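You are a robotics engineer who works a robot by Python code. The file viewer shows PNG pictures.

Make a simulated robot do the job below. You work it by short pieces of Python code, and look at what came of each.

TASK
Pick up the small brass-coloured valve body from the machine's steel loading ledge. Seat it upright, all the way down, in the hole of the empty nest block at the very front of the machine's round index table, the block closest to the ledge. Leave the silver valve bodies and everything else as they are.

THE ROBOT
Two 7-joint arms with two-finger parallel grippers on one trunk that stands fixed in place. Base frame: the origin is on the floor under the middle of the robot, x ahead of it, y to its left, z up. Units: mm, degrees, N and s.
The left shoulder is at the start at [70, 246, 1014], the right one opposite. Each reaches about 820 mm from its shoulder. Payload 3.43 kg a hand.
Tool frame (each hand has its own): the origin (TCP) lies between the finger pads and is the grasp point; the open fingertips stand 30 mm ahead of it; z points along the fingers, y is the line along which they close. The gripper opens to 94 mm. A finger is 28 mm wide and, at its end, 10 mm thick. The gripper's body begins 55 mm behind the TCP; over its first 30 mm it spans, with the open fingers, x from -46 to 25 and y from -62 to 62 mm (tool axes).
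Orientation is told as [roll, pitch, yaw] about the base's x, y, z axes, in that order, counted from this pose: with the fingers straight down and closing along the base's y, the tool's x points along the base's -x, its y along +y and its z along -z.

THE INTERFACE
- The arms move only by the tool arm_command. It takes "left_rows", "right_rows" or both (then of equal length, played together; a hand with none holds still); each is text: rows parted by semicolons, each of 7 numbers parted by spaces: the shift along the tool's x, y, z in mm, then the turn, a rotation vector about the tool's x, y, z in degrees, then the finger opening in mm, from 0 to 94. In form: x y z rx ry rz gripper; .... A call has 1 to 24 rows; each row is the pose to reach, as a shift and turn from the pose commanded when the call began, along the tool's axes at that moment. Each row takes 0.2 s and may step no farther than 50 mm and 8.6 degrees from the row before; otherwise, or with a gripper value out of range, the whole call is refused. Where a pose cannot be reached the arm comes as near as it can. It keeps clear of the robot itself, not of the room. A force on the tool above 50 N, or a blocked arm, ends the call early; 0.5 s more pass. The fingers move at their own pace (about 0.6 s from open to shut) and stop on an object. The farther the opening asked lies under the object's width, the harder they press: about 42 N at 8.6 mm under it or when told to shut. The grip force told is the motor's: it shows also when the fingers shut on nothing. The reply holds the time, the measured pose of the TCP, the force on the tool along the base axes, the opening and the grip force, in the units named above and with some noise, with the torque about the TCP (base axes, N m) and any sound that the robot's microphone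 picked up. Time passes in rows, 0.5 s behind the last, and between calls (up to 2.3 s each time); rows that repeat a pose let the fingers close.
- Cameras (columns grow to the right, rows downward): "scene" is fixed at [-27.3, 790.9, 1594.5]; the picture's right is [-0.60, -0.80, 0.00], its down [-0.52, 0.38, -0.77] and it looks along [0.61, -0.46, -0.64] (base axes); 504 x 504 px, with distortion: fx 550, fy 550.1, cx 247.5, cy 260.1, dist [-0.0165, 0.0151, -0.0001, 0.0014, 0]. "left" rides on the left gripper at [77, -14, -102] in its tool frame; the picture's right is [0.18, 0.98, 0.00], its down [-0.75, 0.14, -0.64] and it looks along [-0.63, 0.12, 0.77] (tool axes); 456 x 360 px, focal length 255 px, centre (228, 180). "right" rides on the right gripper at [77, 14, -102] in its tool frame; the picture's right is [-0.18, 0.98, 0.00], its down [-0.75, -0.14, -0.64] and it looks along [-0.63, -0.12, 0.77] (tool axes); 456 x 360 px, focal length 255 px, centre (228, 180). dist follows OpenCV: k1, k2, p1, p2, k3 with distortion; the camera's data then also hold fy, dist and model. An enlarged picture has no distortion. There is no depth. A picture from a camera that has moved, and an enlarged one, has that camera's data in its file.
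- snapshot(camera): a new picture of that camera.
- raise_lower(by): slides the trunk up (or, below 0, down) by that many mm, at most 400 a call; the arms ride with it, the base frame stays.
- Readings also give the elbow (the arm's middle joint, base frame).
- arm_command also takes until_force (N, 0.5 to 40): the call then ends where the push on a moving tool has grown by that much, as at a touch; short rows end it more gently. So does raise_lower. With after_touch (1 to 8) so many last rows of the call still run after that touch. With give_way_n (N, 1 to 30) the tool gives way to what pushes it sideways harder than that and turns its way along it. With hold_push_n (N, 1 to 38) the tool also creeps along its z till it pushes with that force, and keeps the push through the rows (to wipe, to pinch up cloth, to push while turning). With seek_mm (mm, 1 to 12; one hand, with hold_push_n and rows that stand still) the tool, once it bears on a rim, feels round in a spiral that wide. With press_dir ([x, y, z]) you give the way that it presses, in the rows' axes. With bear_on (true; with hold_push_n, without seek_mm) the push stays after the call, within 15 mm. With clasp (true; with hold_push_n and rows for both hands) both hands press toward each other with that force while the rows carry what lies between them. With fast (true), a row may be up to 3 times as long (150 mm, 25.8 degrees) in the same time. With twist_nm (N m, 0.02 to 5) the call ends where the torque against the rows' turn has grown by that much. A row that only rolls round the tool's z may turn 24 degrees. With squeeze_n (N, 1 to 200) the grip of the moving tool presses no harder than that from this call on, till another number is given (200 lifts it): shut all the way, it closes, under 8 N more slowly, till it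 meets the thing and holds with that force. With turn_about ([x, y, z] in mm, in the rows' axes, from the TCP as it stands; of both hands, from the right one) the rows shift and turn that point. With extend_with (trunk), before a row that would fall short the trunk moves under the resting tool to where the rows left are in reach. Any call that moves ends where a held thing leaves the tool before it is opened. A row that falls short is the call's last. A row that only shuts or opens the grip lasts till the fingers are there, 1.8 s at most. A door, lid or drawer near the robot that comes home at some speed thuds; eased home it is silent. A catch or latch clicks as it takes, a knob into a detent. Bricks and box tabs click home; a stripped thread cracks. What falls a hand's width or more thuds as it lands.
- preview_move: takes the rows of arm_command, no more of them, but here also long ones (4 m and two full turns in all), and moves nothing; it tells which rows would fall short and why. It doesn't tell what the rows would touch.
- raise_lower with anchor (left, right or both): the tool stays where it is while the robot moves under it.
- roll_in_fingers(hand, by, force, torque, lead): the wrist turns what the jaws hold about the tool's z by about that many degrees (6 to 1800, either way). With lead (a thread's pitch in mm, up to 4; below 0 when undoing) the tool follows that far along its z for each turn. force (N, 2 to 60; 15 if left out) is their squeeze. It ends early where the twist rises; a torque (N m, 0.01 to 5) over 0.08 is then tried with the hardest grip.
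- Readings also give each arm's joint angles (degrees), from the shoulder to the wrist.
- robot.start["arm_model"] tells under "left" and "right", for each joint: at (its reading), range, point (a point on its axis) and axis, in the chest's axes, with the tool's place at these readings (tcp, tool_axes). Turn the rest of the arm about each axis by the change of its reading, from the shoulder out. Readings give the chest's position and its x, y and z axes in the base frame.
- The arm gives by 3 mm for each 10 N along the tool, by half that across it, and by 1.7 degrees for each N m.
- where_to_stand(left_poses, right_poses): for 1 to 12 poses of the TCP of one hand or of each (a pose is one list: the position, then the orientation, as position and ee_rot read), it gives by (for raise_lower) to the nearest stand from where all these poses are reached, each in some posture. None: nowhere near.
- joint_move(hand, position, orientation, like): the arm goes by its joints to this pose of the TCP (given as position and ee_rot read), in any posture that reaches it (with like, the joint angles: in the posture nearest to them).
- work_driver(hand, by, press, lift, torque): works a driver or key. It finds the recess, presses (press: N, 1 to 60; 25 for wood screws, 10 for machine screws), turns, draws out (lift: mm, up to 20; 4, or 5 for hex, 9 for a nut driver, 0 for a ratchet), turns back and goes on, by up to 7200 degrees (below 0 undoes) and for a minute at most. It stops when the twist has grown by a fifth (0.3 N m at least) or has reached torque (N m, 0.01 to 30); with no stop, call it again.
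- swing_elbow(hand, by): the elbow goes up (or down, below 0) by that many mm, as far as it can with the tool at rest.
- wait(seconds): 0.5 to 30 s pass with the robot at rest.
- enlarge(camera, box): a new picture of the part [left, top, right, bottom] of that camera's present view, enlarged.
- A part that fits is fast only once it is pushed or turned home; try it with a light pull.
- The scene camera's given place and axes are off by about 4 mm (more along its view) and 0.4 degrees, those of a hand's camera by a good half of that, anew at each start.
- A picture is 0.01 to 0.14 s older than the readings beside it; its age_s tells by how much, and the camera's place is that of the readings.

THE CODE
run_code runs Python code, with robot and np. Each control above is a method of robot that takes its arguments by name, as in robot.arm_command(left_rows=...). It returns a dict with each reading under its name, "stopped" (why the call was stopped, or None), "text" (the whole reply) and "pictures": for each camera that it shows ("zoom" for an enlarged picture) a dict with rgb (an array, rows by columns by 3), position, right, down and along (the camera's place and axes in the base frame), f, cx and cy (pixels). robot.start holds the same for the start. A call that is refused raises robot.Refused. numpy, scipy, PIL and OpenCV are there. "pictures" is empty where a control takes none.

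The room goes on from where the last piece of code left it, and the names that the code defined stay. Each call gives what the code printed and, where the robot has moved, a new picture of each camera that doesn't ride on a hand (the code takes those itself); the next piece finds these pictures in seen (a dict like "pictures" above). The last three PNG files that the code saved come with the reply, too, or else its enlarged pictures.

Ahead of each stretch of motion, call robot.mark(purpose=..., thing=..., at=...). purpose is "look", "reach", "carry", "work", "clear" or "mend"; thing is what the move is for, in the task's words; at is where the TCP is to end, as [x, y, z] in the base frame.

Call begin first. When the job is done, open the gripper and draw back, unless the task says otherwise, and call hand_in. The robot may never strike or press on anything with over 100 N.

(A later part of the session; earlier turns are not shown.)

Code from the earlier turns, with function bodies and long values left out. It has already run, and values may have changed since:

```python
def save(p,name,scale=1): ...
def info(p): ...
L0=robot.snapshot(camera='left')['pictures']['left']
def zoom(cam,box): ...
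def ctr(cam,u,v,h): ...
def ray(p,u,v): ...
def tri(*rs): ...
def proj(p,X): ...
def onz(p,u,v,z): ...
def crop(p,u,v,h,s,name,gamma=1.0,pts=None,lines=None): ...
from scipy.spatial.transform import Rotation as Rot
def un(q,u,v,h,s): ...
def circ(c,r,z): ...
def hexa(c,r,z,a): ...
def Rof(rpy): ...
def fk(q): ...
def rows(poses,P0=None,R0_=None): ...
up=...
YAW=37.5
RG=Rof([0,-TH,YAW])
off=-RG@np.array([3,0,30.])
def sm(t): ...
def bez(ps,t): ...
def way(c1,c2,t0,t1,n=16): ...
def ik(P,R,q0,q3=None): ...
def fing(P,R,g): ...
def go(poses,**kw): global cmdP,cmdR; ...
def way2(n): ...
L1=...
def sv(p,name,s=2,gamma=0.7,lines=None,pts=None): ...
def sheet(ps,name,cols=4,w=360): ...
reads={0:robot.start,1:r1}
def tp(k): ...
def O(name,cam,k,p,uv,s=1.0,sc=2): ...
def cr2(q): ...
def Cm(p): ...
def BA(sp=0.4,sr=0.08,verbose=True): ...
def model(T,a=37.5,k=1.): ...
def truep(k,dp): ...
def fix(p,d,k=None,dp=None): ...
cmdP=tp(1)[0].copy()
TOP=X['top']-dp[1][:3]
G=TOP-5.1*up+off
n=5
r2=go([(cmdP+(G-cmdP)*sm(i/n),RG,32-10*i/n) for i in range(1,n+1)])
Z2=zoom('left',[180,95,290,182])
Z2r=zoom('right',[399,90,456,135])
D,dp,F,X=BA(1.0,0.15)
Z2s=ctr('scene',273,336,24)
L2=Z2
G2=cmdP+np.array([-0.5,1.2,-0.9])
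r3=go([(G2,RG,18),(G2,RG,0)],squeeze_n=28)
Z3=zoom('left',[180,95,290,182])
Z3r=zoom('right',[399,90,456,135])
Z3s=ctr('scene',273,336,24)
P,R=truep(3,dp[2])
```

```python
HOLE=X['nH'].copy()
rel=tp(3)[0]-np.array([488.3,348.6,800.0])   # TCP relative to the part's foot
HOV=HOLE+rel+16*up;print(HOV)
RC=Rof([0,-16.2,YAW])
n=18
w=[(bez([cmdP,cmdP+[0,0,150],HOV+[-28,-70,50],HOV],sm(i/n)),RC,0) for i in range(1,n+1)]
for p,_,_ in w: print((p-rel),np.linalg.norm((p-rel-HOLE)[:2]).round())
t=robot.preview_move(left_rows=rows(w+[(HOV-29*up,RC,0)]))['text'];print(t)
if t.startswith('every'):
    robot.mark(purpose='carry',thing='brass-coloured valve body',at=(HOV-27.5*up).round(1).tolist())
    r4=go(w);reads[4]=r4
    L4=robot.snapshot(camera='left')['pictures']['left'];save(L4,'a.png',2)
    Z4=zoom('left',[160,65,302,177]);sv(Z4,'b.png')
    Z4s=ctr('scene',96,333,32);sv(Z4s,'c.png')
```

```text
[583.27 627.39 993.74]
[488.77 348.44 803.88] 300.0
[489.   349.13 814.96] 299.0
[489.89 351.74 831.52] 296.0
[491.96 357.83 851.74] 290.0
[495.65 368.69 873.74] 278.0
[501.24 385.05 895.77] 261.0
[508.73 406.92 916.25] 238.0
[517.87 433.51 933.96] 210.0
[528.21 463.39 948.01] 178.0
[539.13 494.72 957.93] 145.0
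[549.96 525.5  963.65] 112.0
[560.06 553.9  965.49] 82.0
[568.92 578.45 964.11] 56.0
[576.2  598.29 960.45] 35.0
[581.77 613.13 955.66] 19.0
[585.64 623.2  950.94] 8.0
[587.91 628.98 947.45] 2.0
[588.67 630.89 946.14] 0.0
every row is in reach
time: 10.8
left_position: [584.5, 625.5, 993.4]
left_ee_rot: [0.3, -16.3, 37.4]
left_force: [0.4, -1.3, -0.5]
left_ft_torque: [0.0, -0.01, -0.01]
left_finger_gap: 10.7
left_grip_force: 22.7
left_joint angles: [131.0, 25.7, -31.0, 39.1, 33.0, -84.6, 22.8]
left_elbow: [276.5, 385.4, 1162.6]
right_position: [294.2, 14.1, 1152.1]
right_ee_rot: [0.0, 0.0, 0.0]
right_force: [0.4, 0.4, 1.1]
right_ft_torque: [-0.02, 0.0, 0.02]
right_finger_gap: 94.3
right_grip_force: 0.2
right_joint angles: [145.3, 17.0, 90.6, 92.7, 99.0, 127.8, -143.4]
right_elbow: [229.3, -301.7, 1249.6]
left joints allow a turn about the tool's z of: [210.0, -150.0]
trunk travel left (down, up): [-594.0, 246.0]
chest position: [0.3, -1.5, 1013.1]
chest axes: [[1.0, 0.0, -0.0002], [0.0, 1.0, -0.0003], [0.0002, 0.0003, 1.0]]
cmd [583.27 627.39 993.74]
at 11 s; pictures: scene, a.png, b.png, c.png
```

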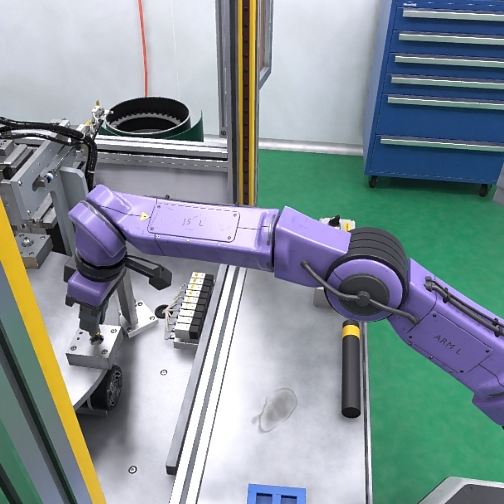

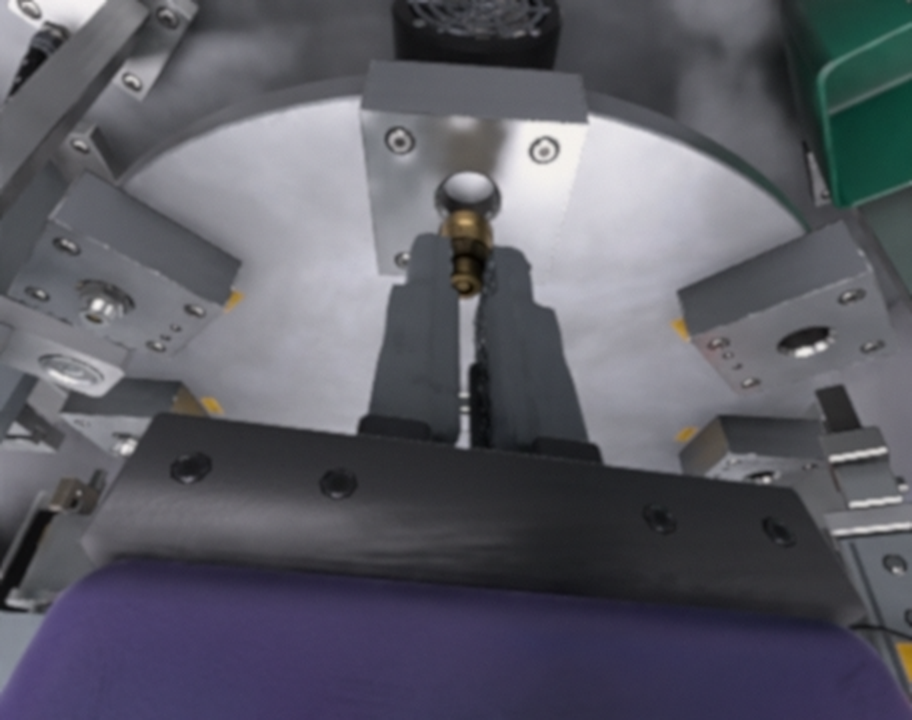

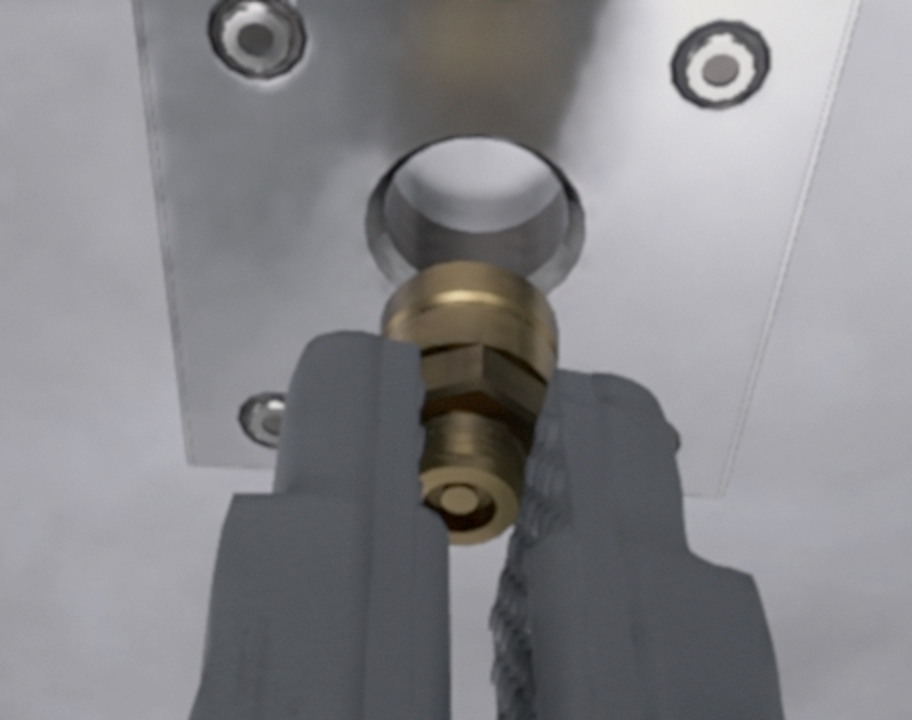

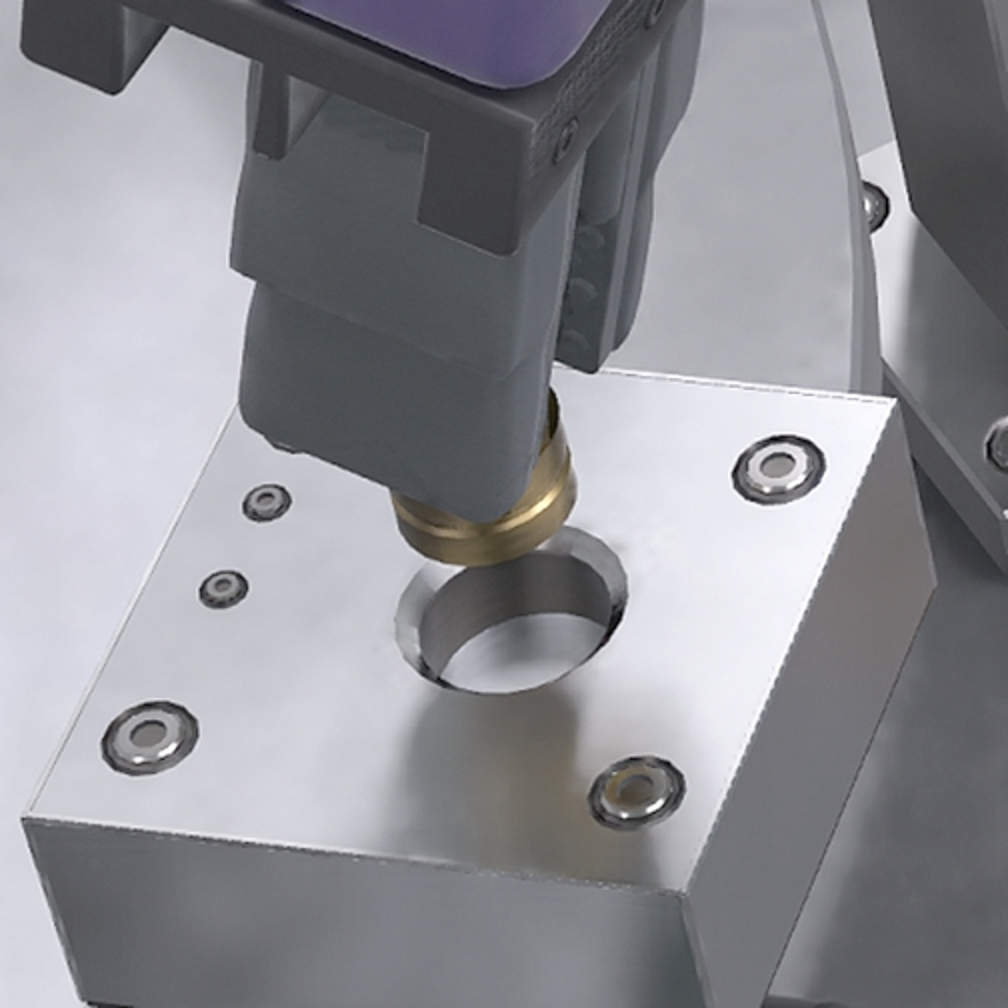

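```python
O('nB','L',4,Z4,(256,38),.7);O('nC','L',4,Z4,(721,70),.7);O('nA','L',4,Z4,(273,424),1.5)
O('nB','S',4,Z4s,(778,465),.7);O('nC','S',4,Z4s,(636,789),.7);O('nD','S',4,Z4s,(149,734),.7)
O('F+-','S',4,Z4s,(595,375),1.5);O('T4','S',4,Z4s,(566,141),1)
D,dp,F,X=BA(1.0,0.15)
Z4p=ctr('left',233,118,34);Z4q=ctr('scene',96,336,14)
q4=fix(Z4p,D['L'],4,dp[4]);s4=fix(Z4q,D['S'])
P3,R3=truep(3,dp[2]);P4,R4=truep(4,dp[4])
topT=R3.T@(onz(fix(Z3,D['L'],3,dp[2]),427/2,402/2,X['top'][2])-P3);print(topT)
T4=P4+R4@topT;print(T4,X['nH'])
Hh=X['nH']
hl=lambda H:[circ(H,11.55,H[2]),circ(H,9.5,H[2]-2),circ(H,9.5,H[2]-11.5)]
sv(q4,'a.png',lines=model(T4,k=1.015)+hl(Hh));sv(s4,'b.png',lines=model(T4,k=1.015)+hl(Hh));sv(q4,'c.png')
```

```text
chi2 41.05103531365962 102
{'S': array([-1.82, -0.67, -0.47, -0.22,  0.31,  0.23]), 'L': array([-2.16, -1.18, -2.78, -0.03, -0.09,  0.2 ]), 'R': array([-1.65,  1.1 ,  0.77,  0.01, -0.07, -0.19])} {0: array([-0.54, -0.28, -0.65,  0.1 , -0.  , -0.05]), 1: array([ 0.01,  0.73, -0.21,  0.01, -0.01, -0.08]), 2: array([ 0.57, -0.66,  0.53, -0.02, -0.01, -0.  ]), 3: array([-0., -0., -0., -0., -0.,  0.]), 4: array([-0.37,  0.52,  0.15,  0.  ,  0.01,  0.05])} [13.71  0.85 29.94]
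T1 [ 24.45 -39.25 -64.15] [0.28 0.19 0.41]
T2 [ 24.46 -21.49 -64.16] [0.29 0.17 0.42]
T3 [ 24.46  21.72 -64.13] [0.29 0.21 0.42]
T4 [ 24.46  39.43 -64.14] [0.28 0.24 0.41]
b1 [523.48 200.33 859.83] [2.09 2.1  2.98]
b2 [477.86 155.59 860.25] [1.88 2.29 2.98]
b3 [635.34  -1.96 860.75] [1.97 1.64 1.89]
bl [559.78 129.88 873.41] [1.2  0.93 1.25]
f1 [594.44 522.69 760.21] [0.96 0.78 1.06]
f2 [453.25 664.13 760.21] [0.84 0.83 1.04]
f3 [855.79 260.9  760.23] [1.56 1.1  1.06]
gr [524.31 165.47 873.86] [2.39 2.58 3.36]
h157 [479.95 351.13 815.99] [0.7  0.61 0.83]
h217 [481.07 342.33 815.99] [0.71 0.61 0.84]
nA [626.22 636.17 930.16] [0.83 0.76 0.79]
nB [590.26 600.22 930.16] [0.74 0.69 0.79]
nC [559.1  631.34 930.18] [0.72 0.71 0.79]
nD [595.28 667.3  930.17] [0.81 0.77 0.79]
nH [589.3  630.69 929.88] [0.87 0.73 0.92]
top [488.14 347.72 823.54] [0.71 0.6  0.81]
ye [594.94  94.62 873.55] [1.41 1.1  1.39]
[]
[ 0.86 -0.04 25.38]
[589.07 629.92 968.95] [589.3  630.69 929.88]
at 11 s; pictures: a.png, b.png, c.png
```

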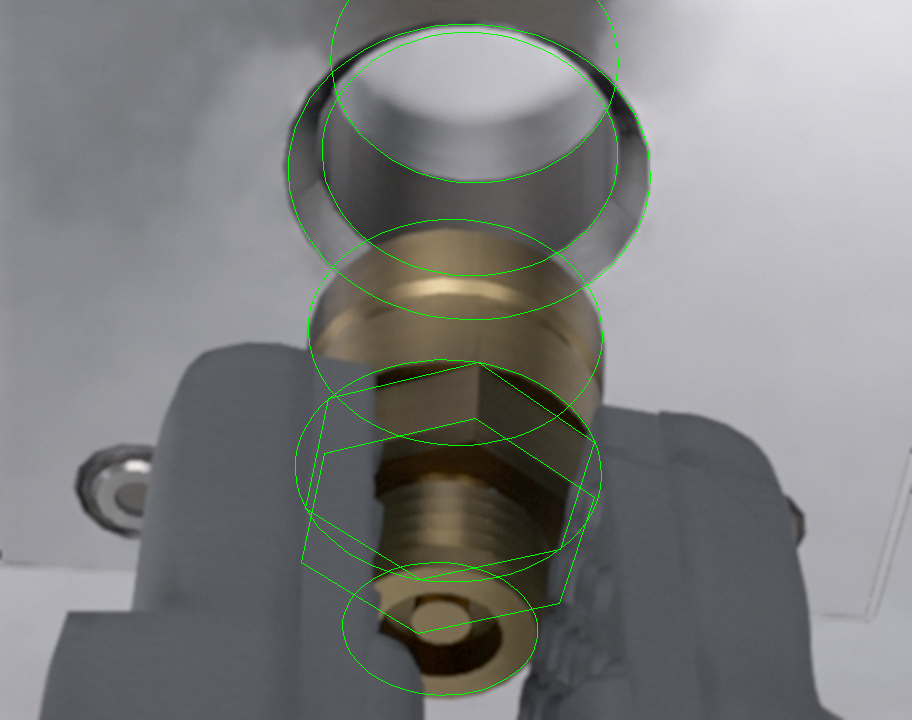

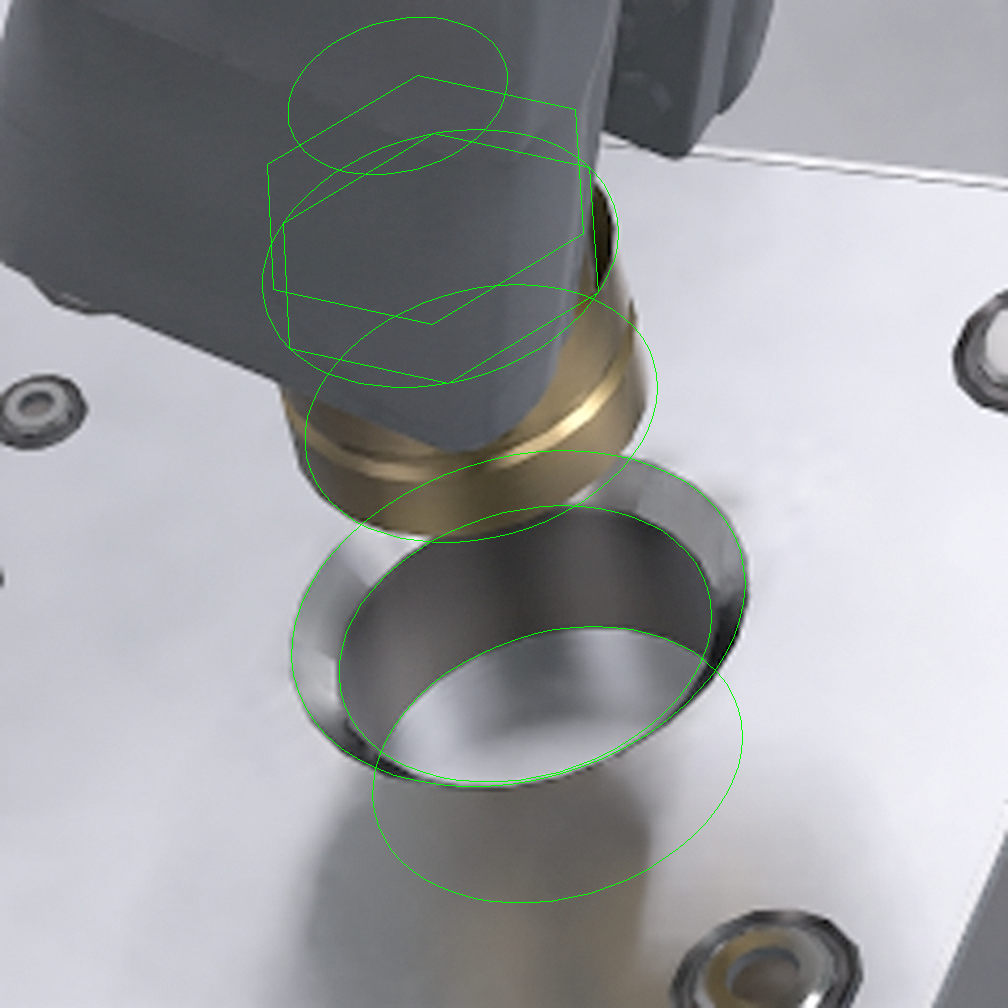

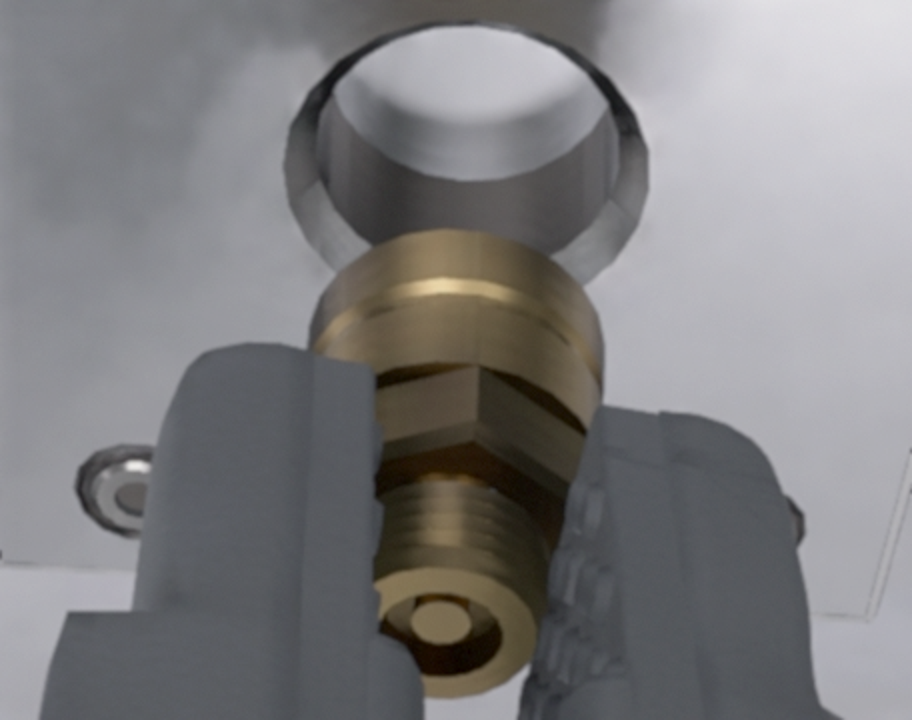

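```python
M5=cmdP+np.array([0.05,0.3,-15.0])
robot.mark(purpose='carry',thing='brass-coloured valve body',at=(tp(4)[0]+[0,0.3,-27.2]).round(1).tolist())
r5=go([(cmdP+(M5-cmdP)*t,RC,0) for t in (0.3,0.65,0.9,1)],until_force=5);reads[5]=r5
Z5=zoom('left',[150,70,315,200]);Z5q=ctr('scene',96,336,14);Z5p=ctr('left',233,118,34)
P5,R5=truep(5,dp[4]);T5=P5+R5@topT+[.25,.4,0];print(T5)
sv(fix(Z5p,D['L'],5,dp[4]),'a.png',lines=model(T5,k=1.015)+hl(Hh));sv(fix(Z5q,D['S']),'b.png',lines=model(T5,k=1.015)+hl(Hh));sv(fix(Z5,D['L'],5,dp[4]),'c.png',pts=np.array([X['nB'],X['nC']]))
```

```text
time: 11.9
left_position: [582.6, 626.7, 980.9]
left_ee_rot: [-0.1, -16.3, 37.5]
left_force: [0.5, 0.4, -0.1]
left_ft_torque: [0.0, -0.01, -0.03]
left_finger_gap: 10.7
left_grip_force: 21.5
left_joint angles: [131.2, 25.5, -31.1, 42.0, 32.3, -81.2, 21.1]
left_elbow: [278.9, 387.9, 1161.7]
right_position: [294.2, 14.2, 1152.0]
right_ee_rot: [0.0, 0.0, 0.0]
right_force: [0.2, 0.6, -0.9]
right_ft_torque: [-0.01, 0.0, 0.02]
right_finger_gap: 94.3
right_grip_force: 0.1
right_joint angles: [145.3, 17.0, 90.6, 92.7, 99.0, 127.8, -143.4]
right_elbow: [229.3, -301.7, 1249.6]
left joints allow a turn about the tool's z of: [210.0, -160.0]
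trunk travel left (down, up): [-594.0, 246.0]
chest position: [0.3, -1.5, 1013.1]
chest axes: [[1.0, 0.0, -0.0003], [0.0, 1.0, -0.0003], [0.0003, 0.0003, 1.0]]
cmd [583.32 627.69 978.74]
[587.52 631.39 956.45]
at 12 s; pictures: scene, a.png, b.png, c.png
```

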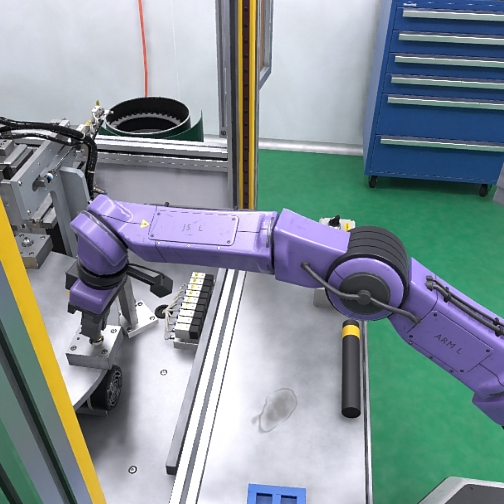

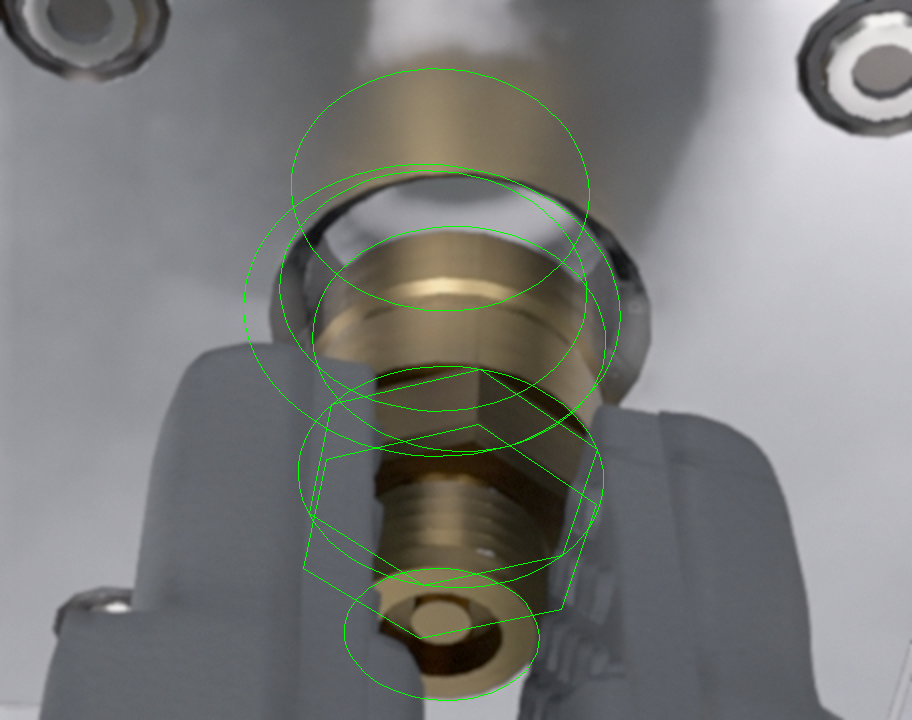

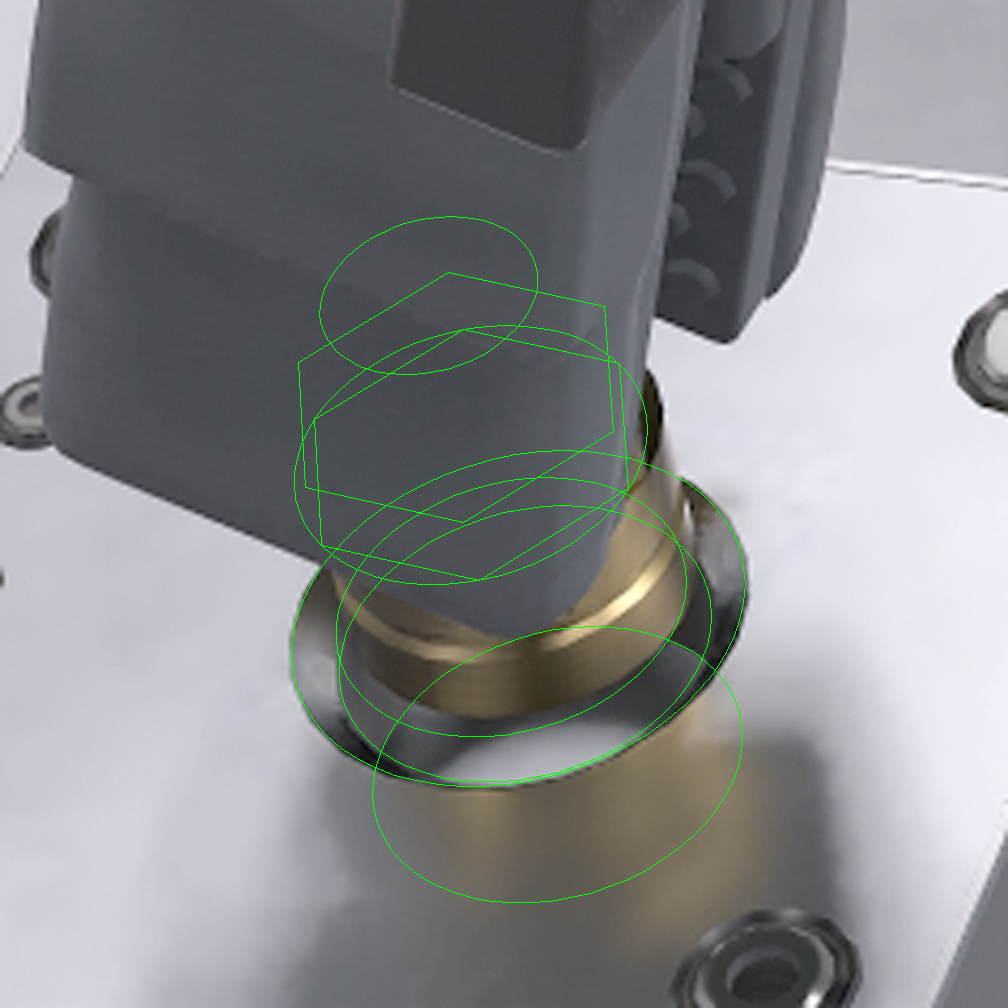

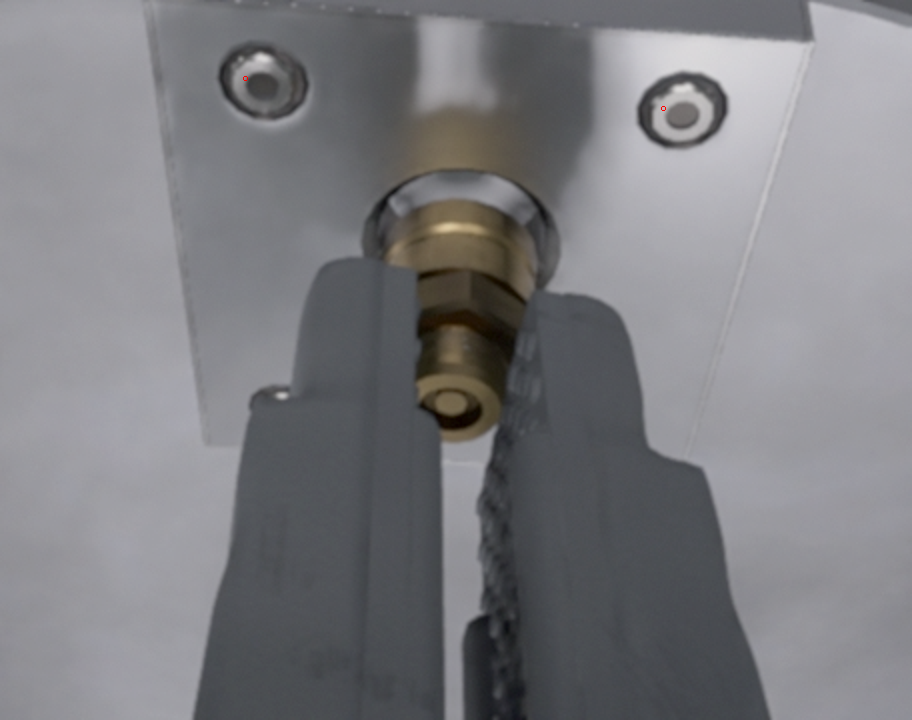

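```python
O('nB','L',5,Z5,(263,86),.7);O('nC','L',5,Z5,(682,115),.7)
O('F+-','S',5,Z5q,(729,345),2);O('F+-','S',4,Z4q,(680,160),2)
D,dp,F,X=BA(1.0,0.15,False);print(dp)
Hh=X['nH']
for k in (4,5):
    P_,R_=truep(k,dp[k]);T=P_+R_@topT+[.25,.4,0];print(k,P_,'foot-hole',T-23.65*up-Hh)
sv(fix(Z5p,D['L'],5,dp[5]),'a.png',lines=model(T,k=1.015)+hl(Hh));sv(fix(Z5q,D['S']),'b.png',lines=model(T,k=1.015)+hl(Hh));print(r5['stopped'])
```

```text
{0: array([-0.74, -0.2 , -0.52,  0.1 , -0.  , -0.04]), 1: array([-0.05,  0.89, -0.13,  0.02, -0.01, -0.07]), 2: array([ 0.51, -0.5 ,  0.61, -0.02, -0.01, -0.  ]), 3: array([ 0., -0., -0., -0., -0.,  0.]), 4: array([-0.76,  0.68,  0.53,  0.01,  0.01,  0.05]), 5: array([ 0.74, -0.52, -0.68, -0.01, -0.  , -0.01])}
4 [583.74 626.18 993.93] foot-hole [ 0.   -0.36 15.45]
5 [583.34 626.18 980.22] foot-hole [-0.29 -0.5   1.74]
None
at 12 s; pictures: a.png, b.png
```

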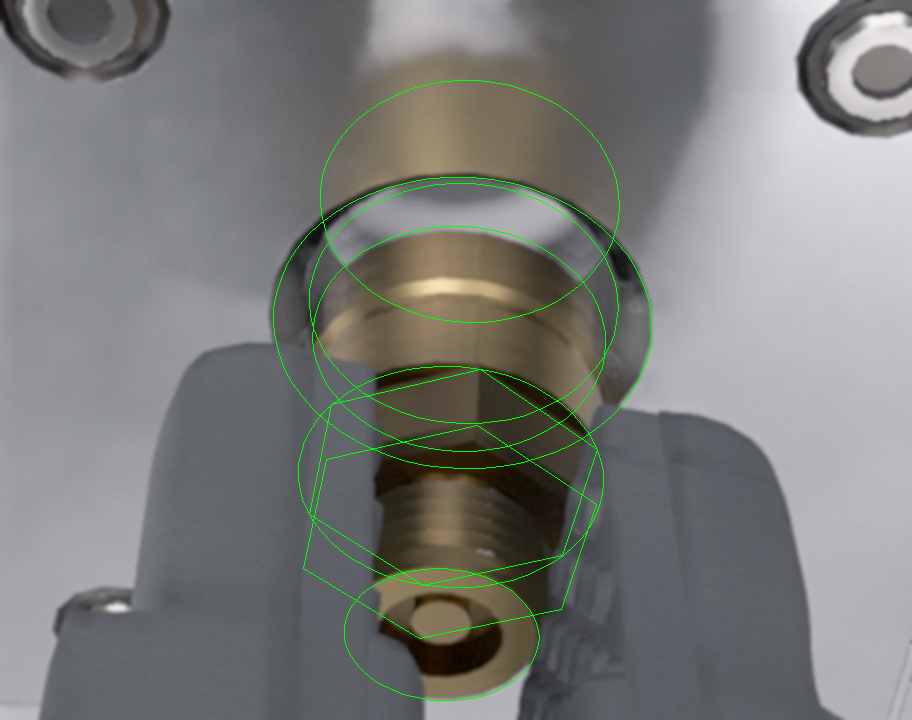

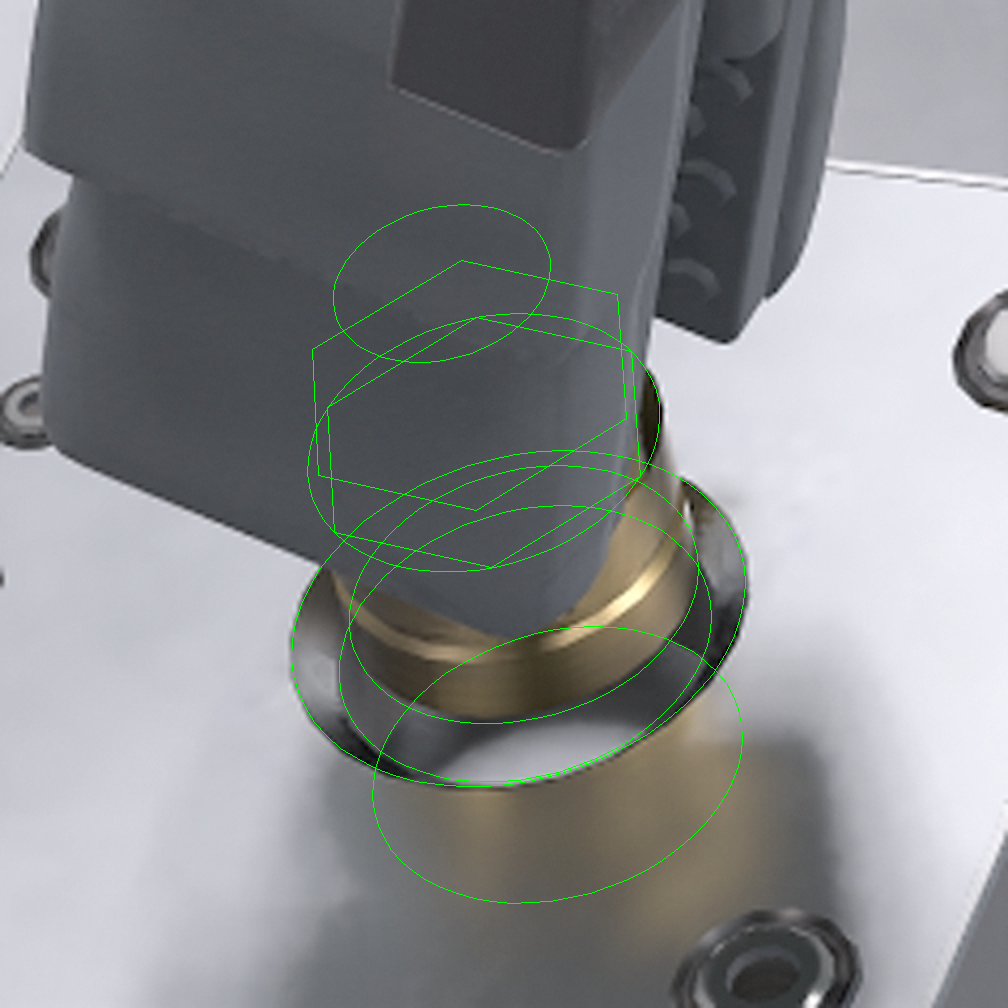

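```python
c=cmdP+[0.3,0.45,0]
robot.mark(purpose='carry',thing='brass-coloured valve body',at=[583.6,626.6,967.0])
r6=go([(c-d*up,RC,0) for d in (1.5,3.5,6,8.5,10.5,12,13,14,15,16)],until_force=6);reads[6]=r6
Z6=zoom('left',[150,70,315,200]);Z6q=ctr('scene',96,336,14);Z6p=ctr('left',233,118,34)
sv(Z6p,'a.png');sv(Z6q,'b.png');sv(Z6,'c.png')
```

```text
time: 14.1
left_position: [584.1, 628.3, 965.6]
left_ee_rot: [0.0, -16.6, 37.5]
left_force: [0.4, 0.5, 4.4]
left_ft_torque: [0.04, 0.0, 0.0]
left_finger_gap: 10.7
left_grip_force: 22.7
left_joint angles: [130.7, 25.4, -31.1, 43.9, 31.7, -78.3, 19.8]
left_elbow: [280.9, 384.5, 1160.7]
right_position: [293.4, 13.5, 1152.2]
right_ee_rot: [0.0, 0.0, 0.0]
right_force: [0.2, -0.1, -0.2]
right_ft_torque: [-0.01, 0.01, -0.01]
right_finger_gap: 94.3
right_grip_force: 0.0
right_joint angles: [145.3, 17.0, 90.6, 92.7, 99.0, 127.8, -143.4]
right_elbow: [229.3, -301.7, 1249.6]
left joints allow a turn about the tool's z of: [210.0, -160.0]
trunk travel left (down, up): [-594.0, 246.0]
chest position: [-0.3, -2.1, 1013.2]
chest axes: [[1.0, 0.0001, 0.0005], [-0.0001, 1.0, 0.0004], [-0.0005, -0.0004, 1.0]]
cmd [583.62 628.14 962.74]
at 14 s; pictures: scene, a.png, b.png, c.png
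```

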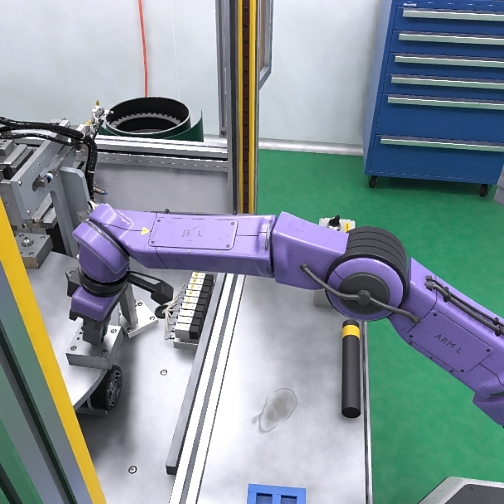

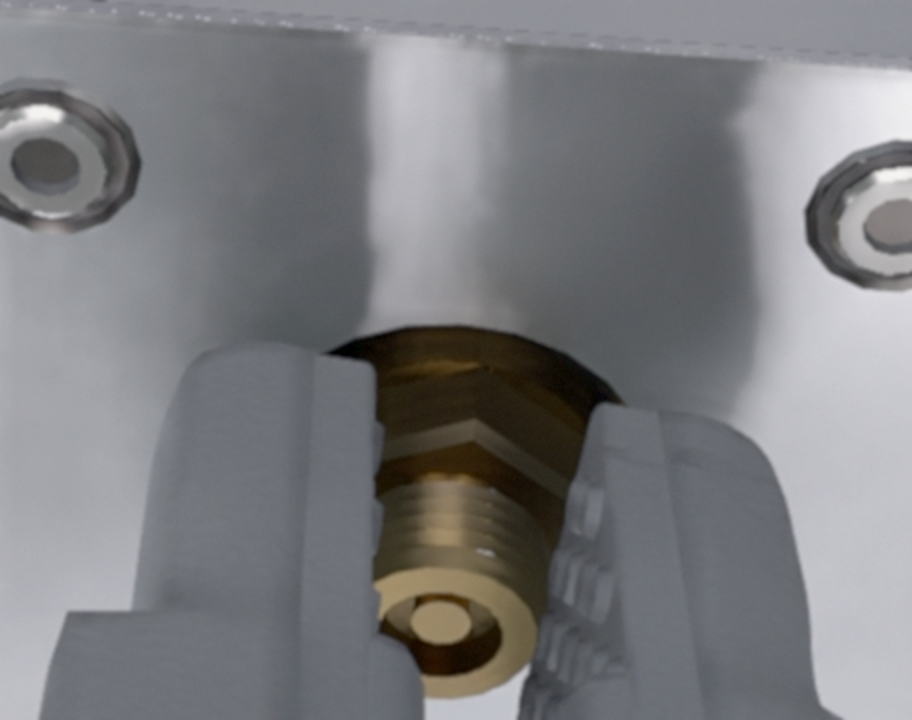

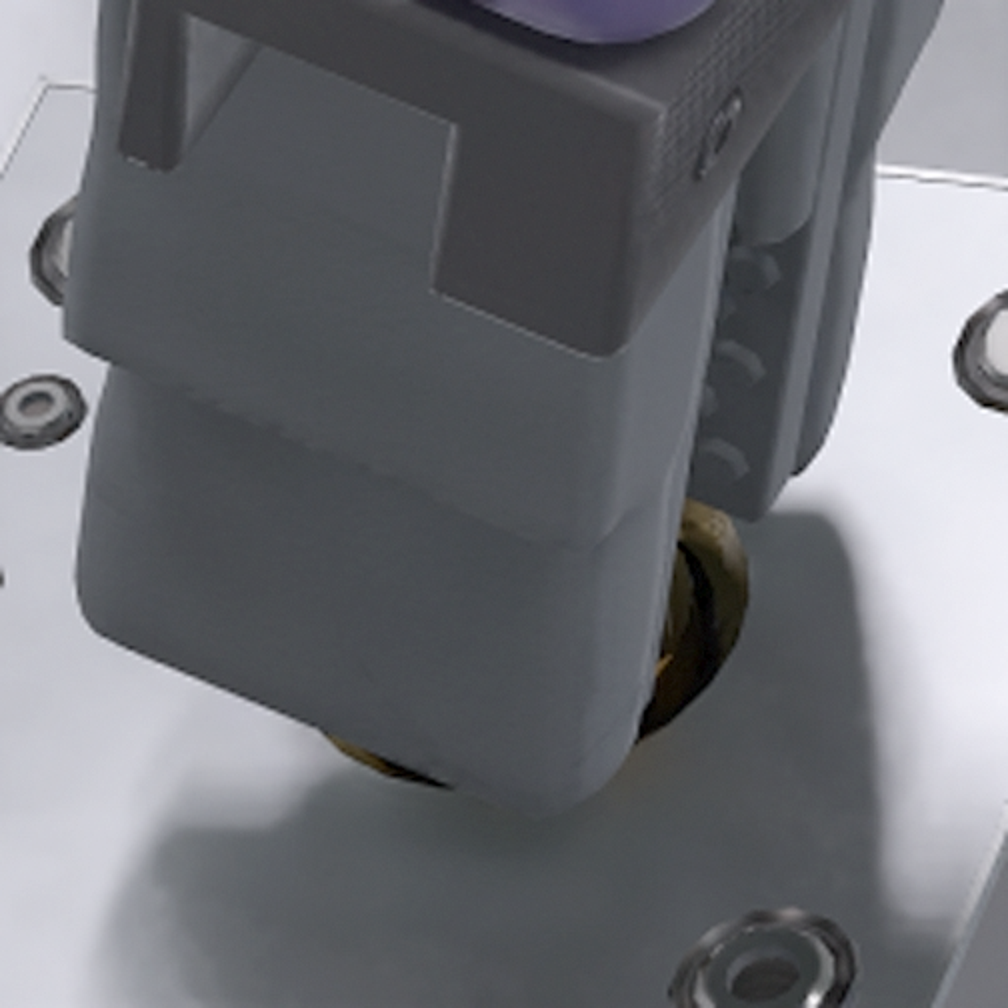

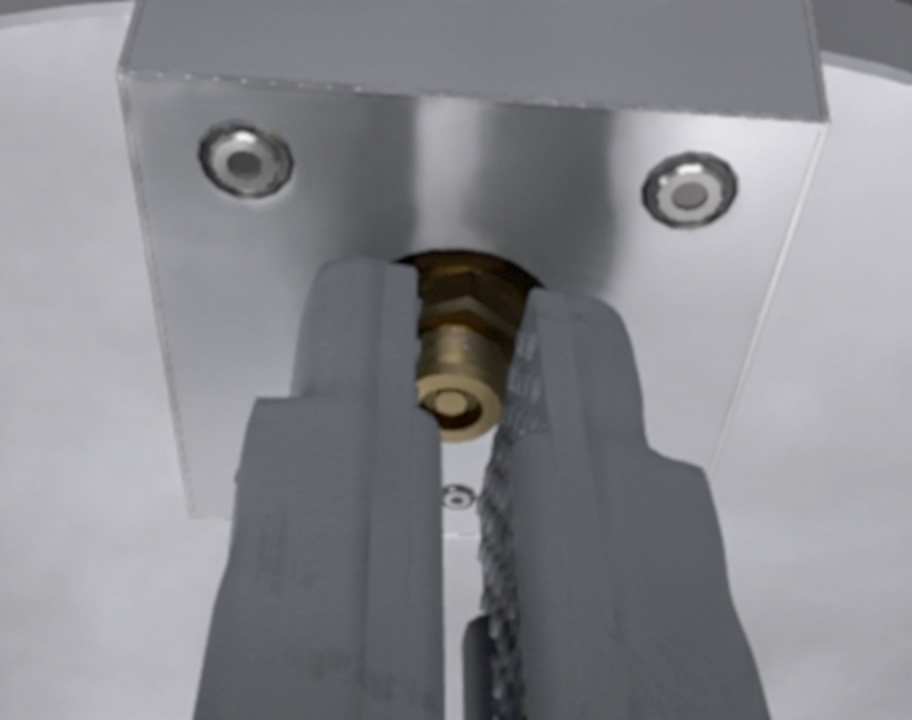

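```python
O('nB','L',6,Z6,(244,164),.7);O('nC','L',6,Z6,(689,195),.7);O('F+-','S',6,Z6q,(757,523),2);O('T4','S',6,Z6q,(720,138),2)
D,dp,F,X=BA(1.0,0.15,False);print(dp[6],r6['stopped'])
Hh=X['nH']
P_,R_=truep(6,dp[6]);T=P_+R_@topT+[.25,.4,0];print(P_,'foot-hole',T-23.65*up-Hh,'finger corner above block',(P_+R_@[14,0,30]-Hh)[2])
```

```text
[-0.17 -1.1   0.63 -0.01 -0.04  0.  ] None
[583.93 627.2  966.23] foot-hole [  0.27   0.25 -11.96] finger corner above block 3.5009184491527776
at 14 s; pictures: none, as the robot has not moved
```

```python
END=np.array([455,465,1075.])
robot.mark(purpose='clear',thing='brass-coloured valve body',at=END.tolist())
r7=go([(cmdP+1.0*up,RC,26),(cmdP+2.0*up,RC,30)]);reads[7]=r7
Z7=zoom('left',[150,70,315,200]);sv(Z7,'a.png')
```

```text
time: 14.8
left_position: [583.2, 628.7, 964.9]
left_ee_rot: [-0.2, -16.1, 37.5]
left_force: [0.5, -0.2, 0.8]
left_ft_torque: [-0.01, 0.04, -0.04]
left_finger_gap: 29.7
left_grip_force: 0.1
left_joint angles: [130.5, 25.7, -30.9, 43.5, 31.9, -78.9, 19.9]
left_elbow: [283.6, 384.1, 1160.0]
right_position: [294.0, 13.9, 1152.2]
right_ee_rot: [0.0, 0.0, 0.0]
right_force: [1.1, 1.0, 0.5]
right_ft_torque: [0.03, -0.03, 0.0]
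right_finger_gap: 94.3
right_grip_force: 0.1
right_joint angles: [145.3, 17.0, 90.6, 92.6, 99.0, 127.8, -143.4]
right_elbow: [229.3, -301.7, 1249.6]
left joints allow a turn about the tool's z of: [210.0, -160.0]
trunk travel left (down, up): [-594.0, 246.0]
chest position: [-0.8, 0.0, 1013.0]
chest axes: [[1.0, 0.0, 0.0], [0.0, 1.0, -0.0001], [0.0, 0.0001, 1.0]]
cmd [583.62 628.14 964.74]
at 15 s; pictures: scene, a.png
```

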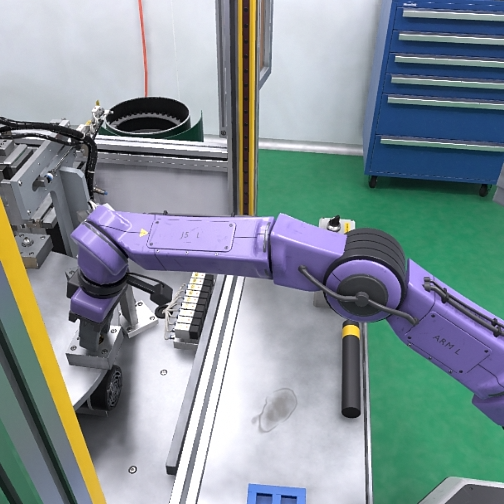

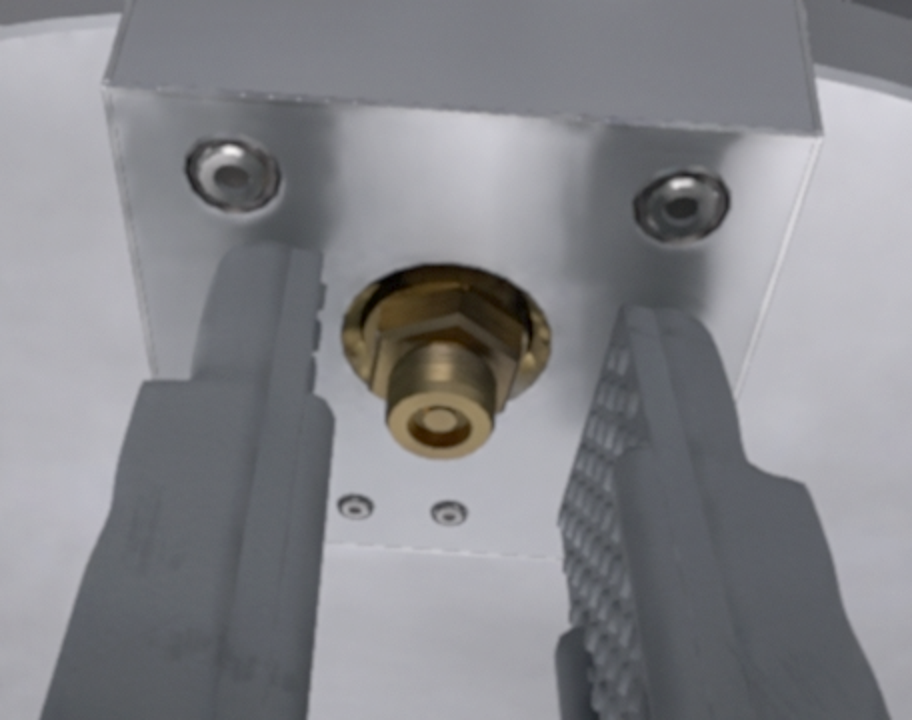

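```python
n=12
w=[(bez([cmdP,cmdP+[-8,-6,65],END+[50,70,0],END],sm(i/n)),RC,30+30*sm((i/n-.4)/.6)) for i in range(1,n+1)]
t=robot.preview_move(left_rows=rows(w))['text'];print(t)
if t.startswith('every'):
    robot.mark(purpose='clear',thing='brass-coloured valve body',at=END.tolist())
    r8=go(w);reads[8]=r8
    Z8=ctr('scene',96,338,14);Z8w=zoom('scene',[0,200,200,400])
    sv(fix(Z8,D['S']),'a.png',lines=[circ(Hh,5.43,Hh[2]+11.9),circ(Hh,11.55,Hh[2])]);save(Z8w,'b.png',2)
```

```text
every row is in reach
time: 17.7
left_position: [454.6, 463.5, 1074.9]
left_ee_rot: [0.1, -16.2, 37.4]
left_force: [0.3, 0.1, 0.8]
left_ft_torque: [-0.03, 0.02, 0.02]
left_finger_gap: 59.0
left_grip_force: 0.1
left_joint angles: [167.3, -9.5, -39.7, 97.0, 37.5, -74.6, 16.8]
left_elbow: [157.9, 216.7, 1289.3]
right_position: [294.2, 13.9, 1152.0]
right_ee_rot: [0.0, 0.0, 0.0]
right_force: [-0.4, 0.8, -0.9]
right_ft_torque: [0.04, -0.01, 0.0]
right_finger_gap: 94.3
right_grip_force: 0.1
right_joint angles: [145.2, 17.0, 90.6, 92.8, 99.0, 127.7, -143.3]
right_elbow: [232.5, -303.7, 1250.1]
left joints allow a turn about the tool's z of: [190.0, -90.0]
trunk travel left (down, up): [-594.0, 246.0]
chest position: [-0.6, -0.1, 1013.5]
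chest axes: [[1.0, 0.0, -0.0003], [0.0, 1.0, 0.0], [0.0003, 0.0, 1.0]]
cmd [ 455.  465. 1075.]
at 18 s; pictures: scene, a.png, b.png
```

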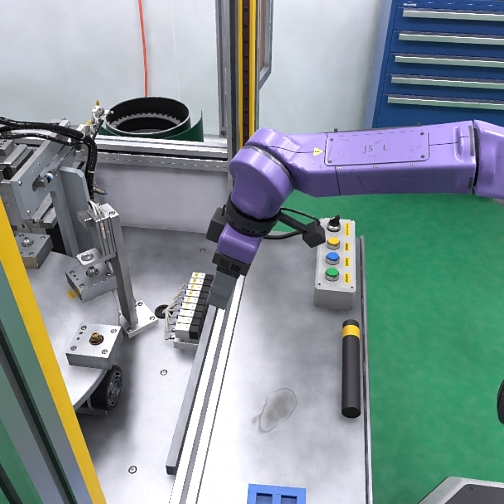

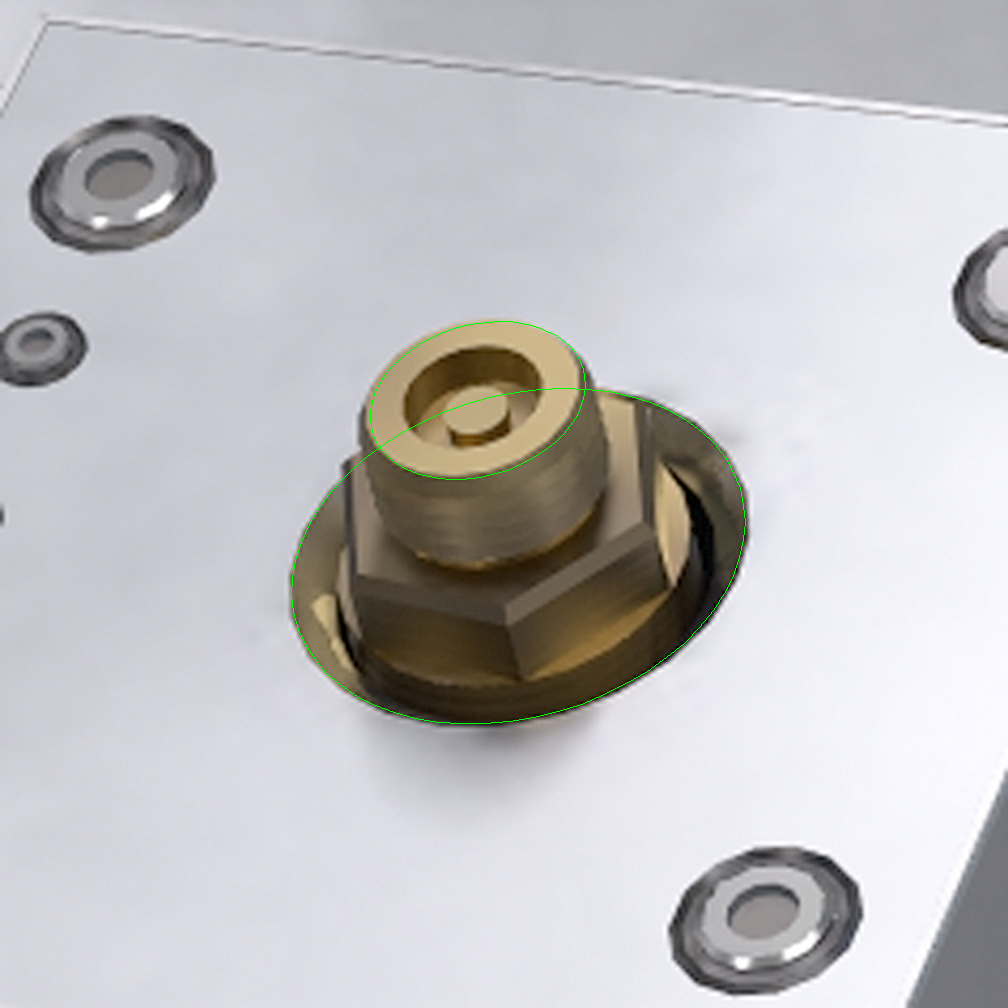

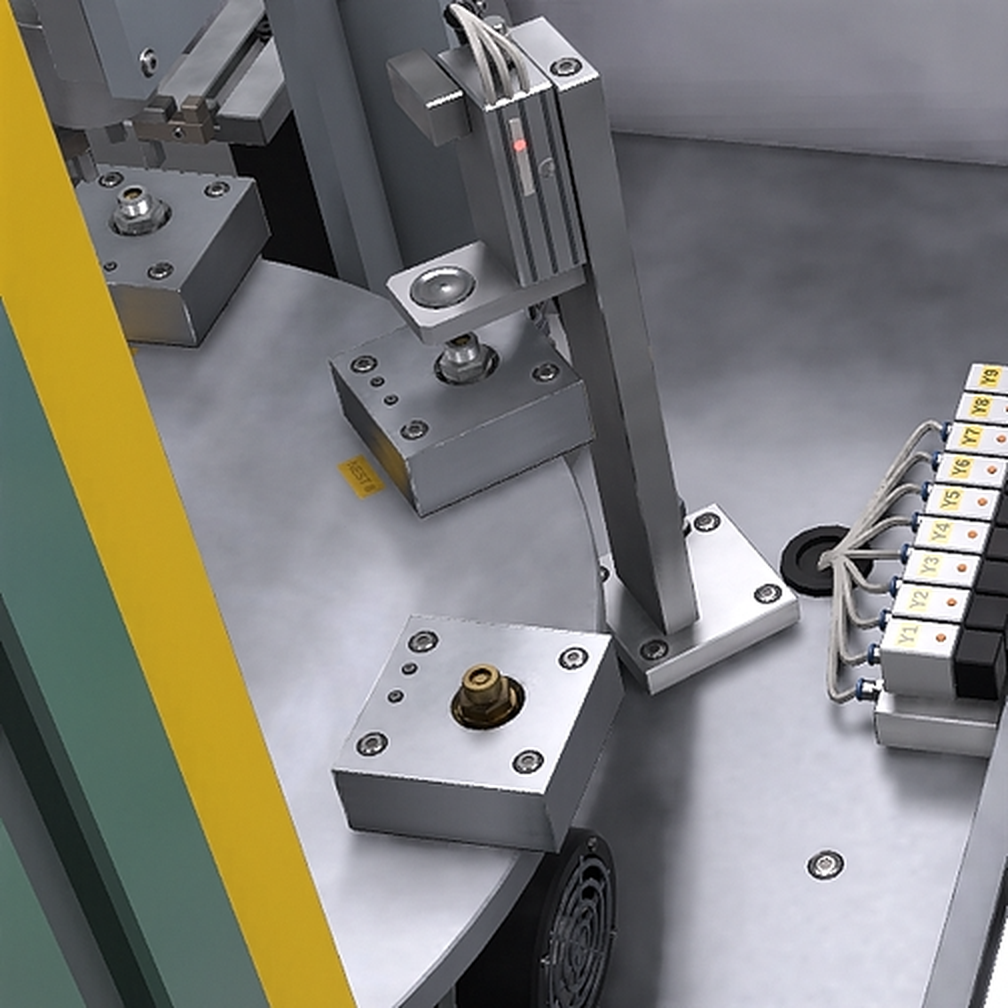

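Request:
hand_in()

```text
Handed in.
```

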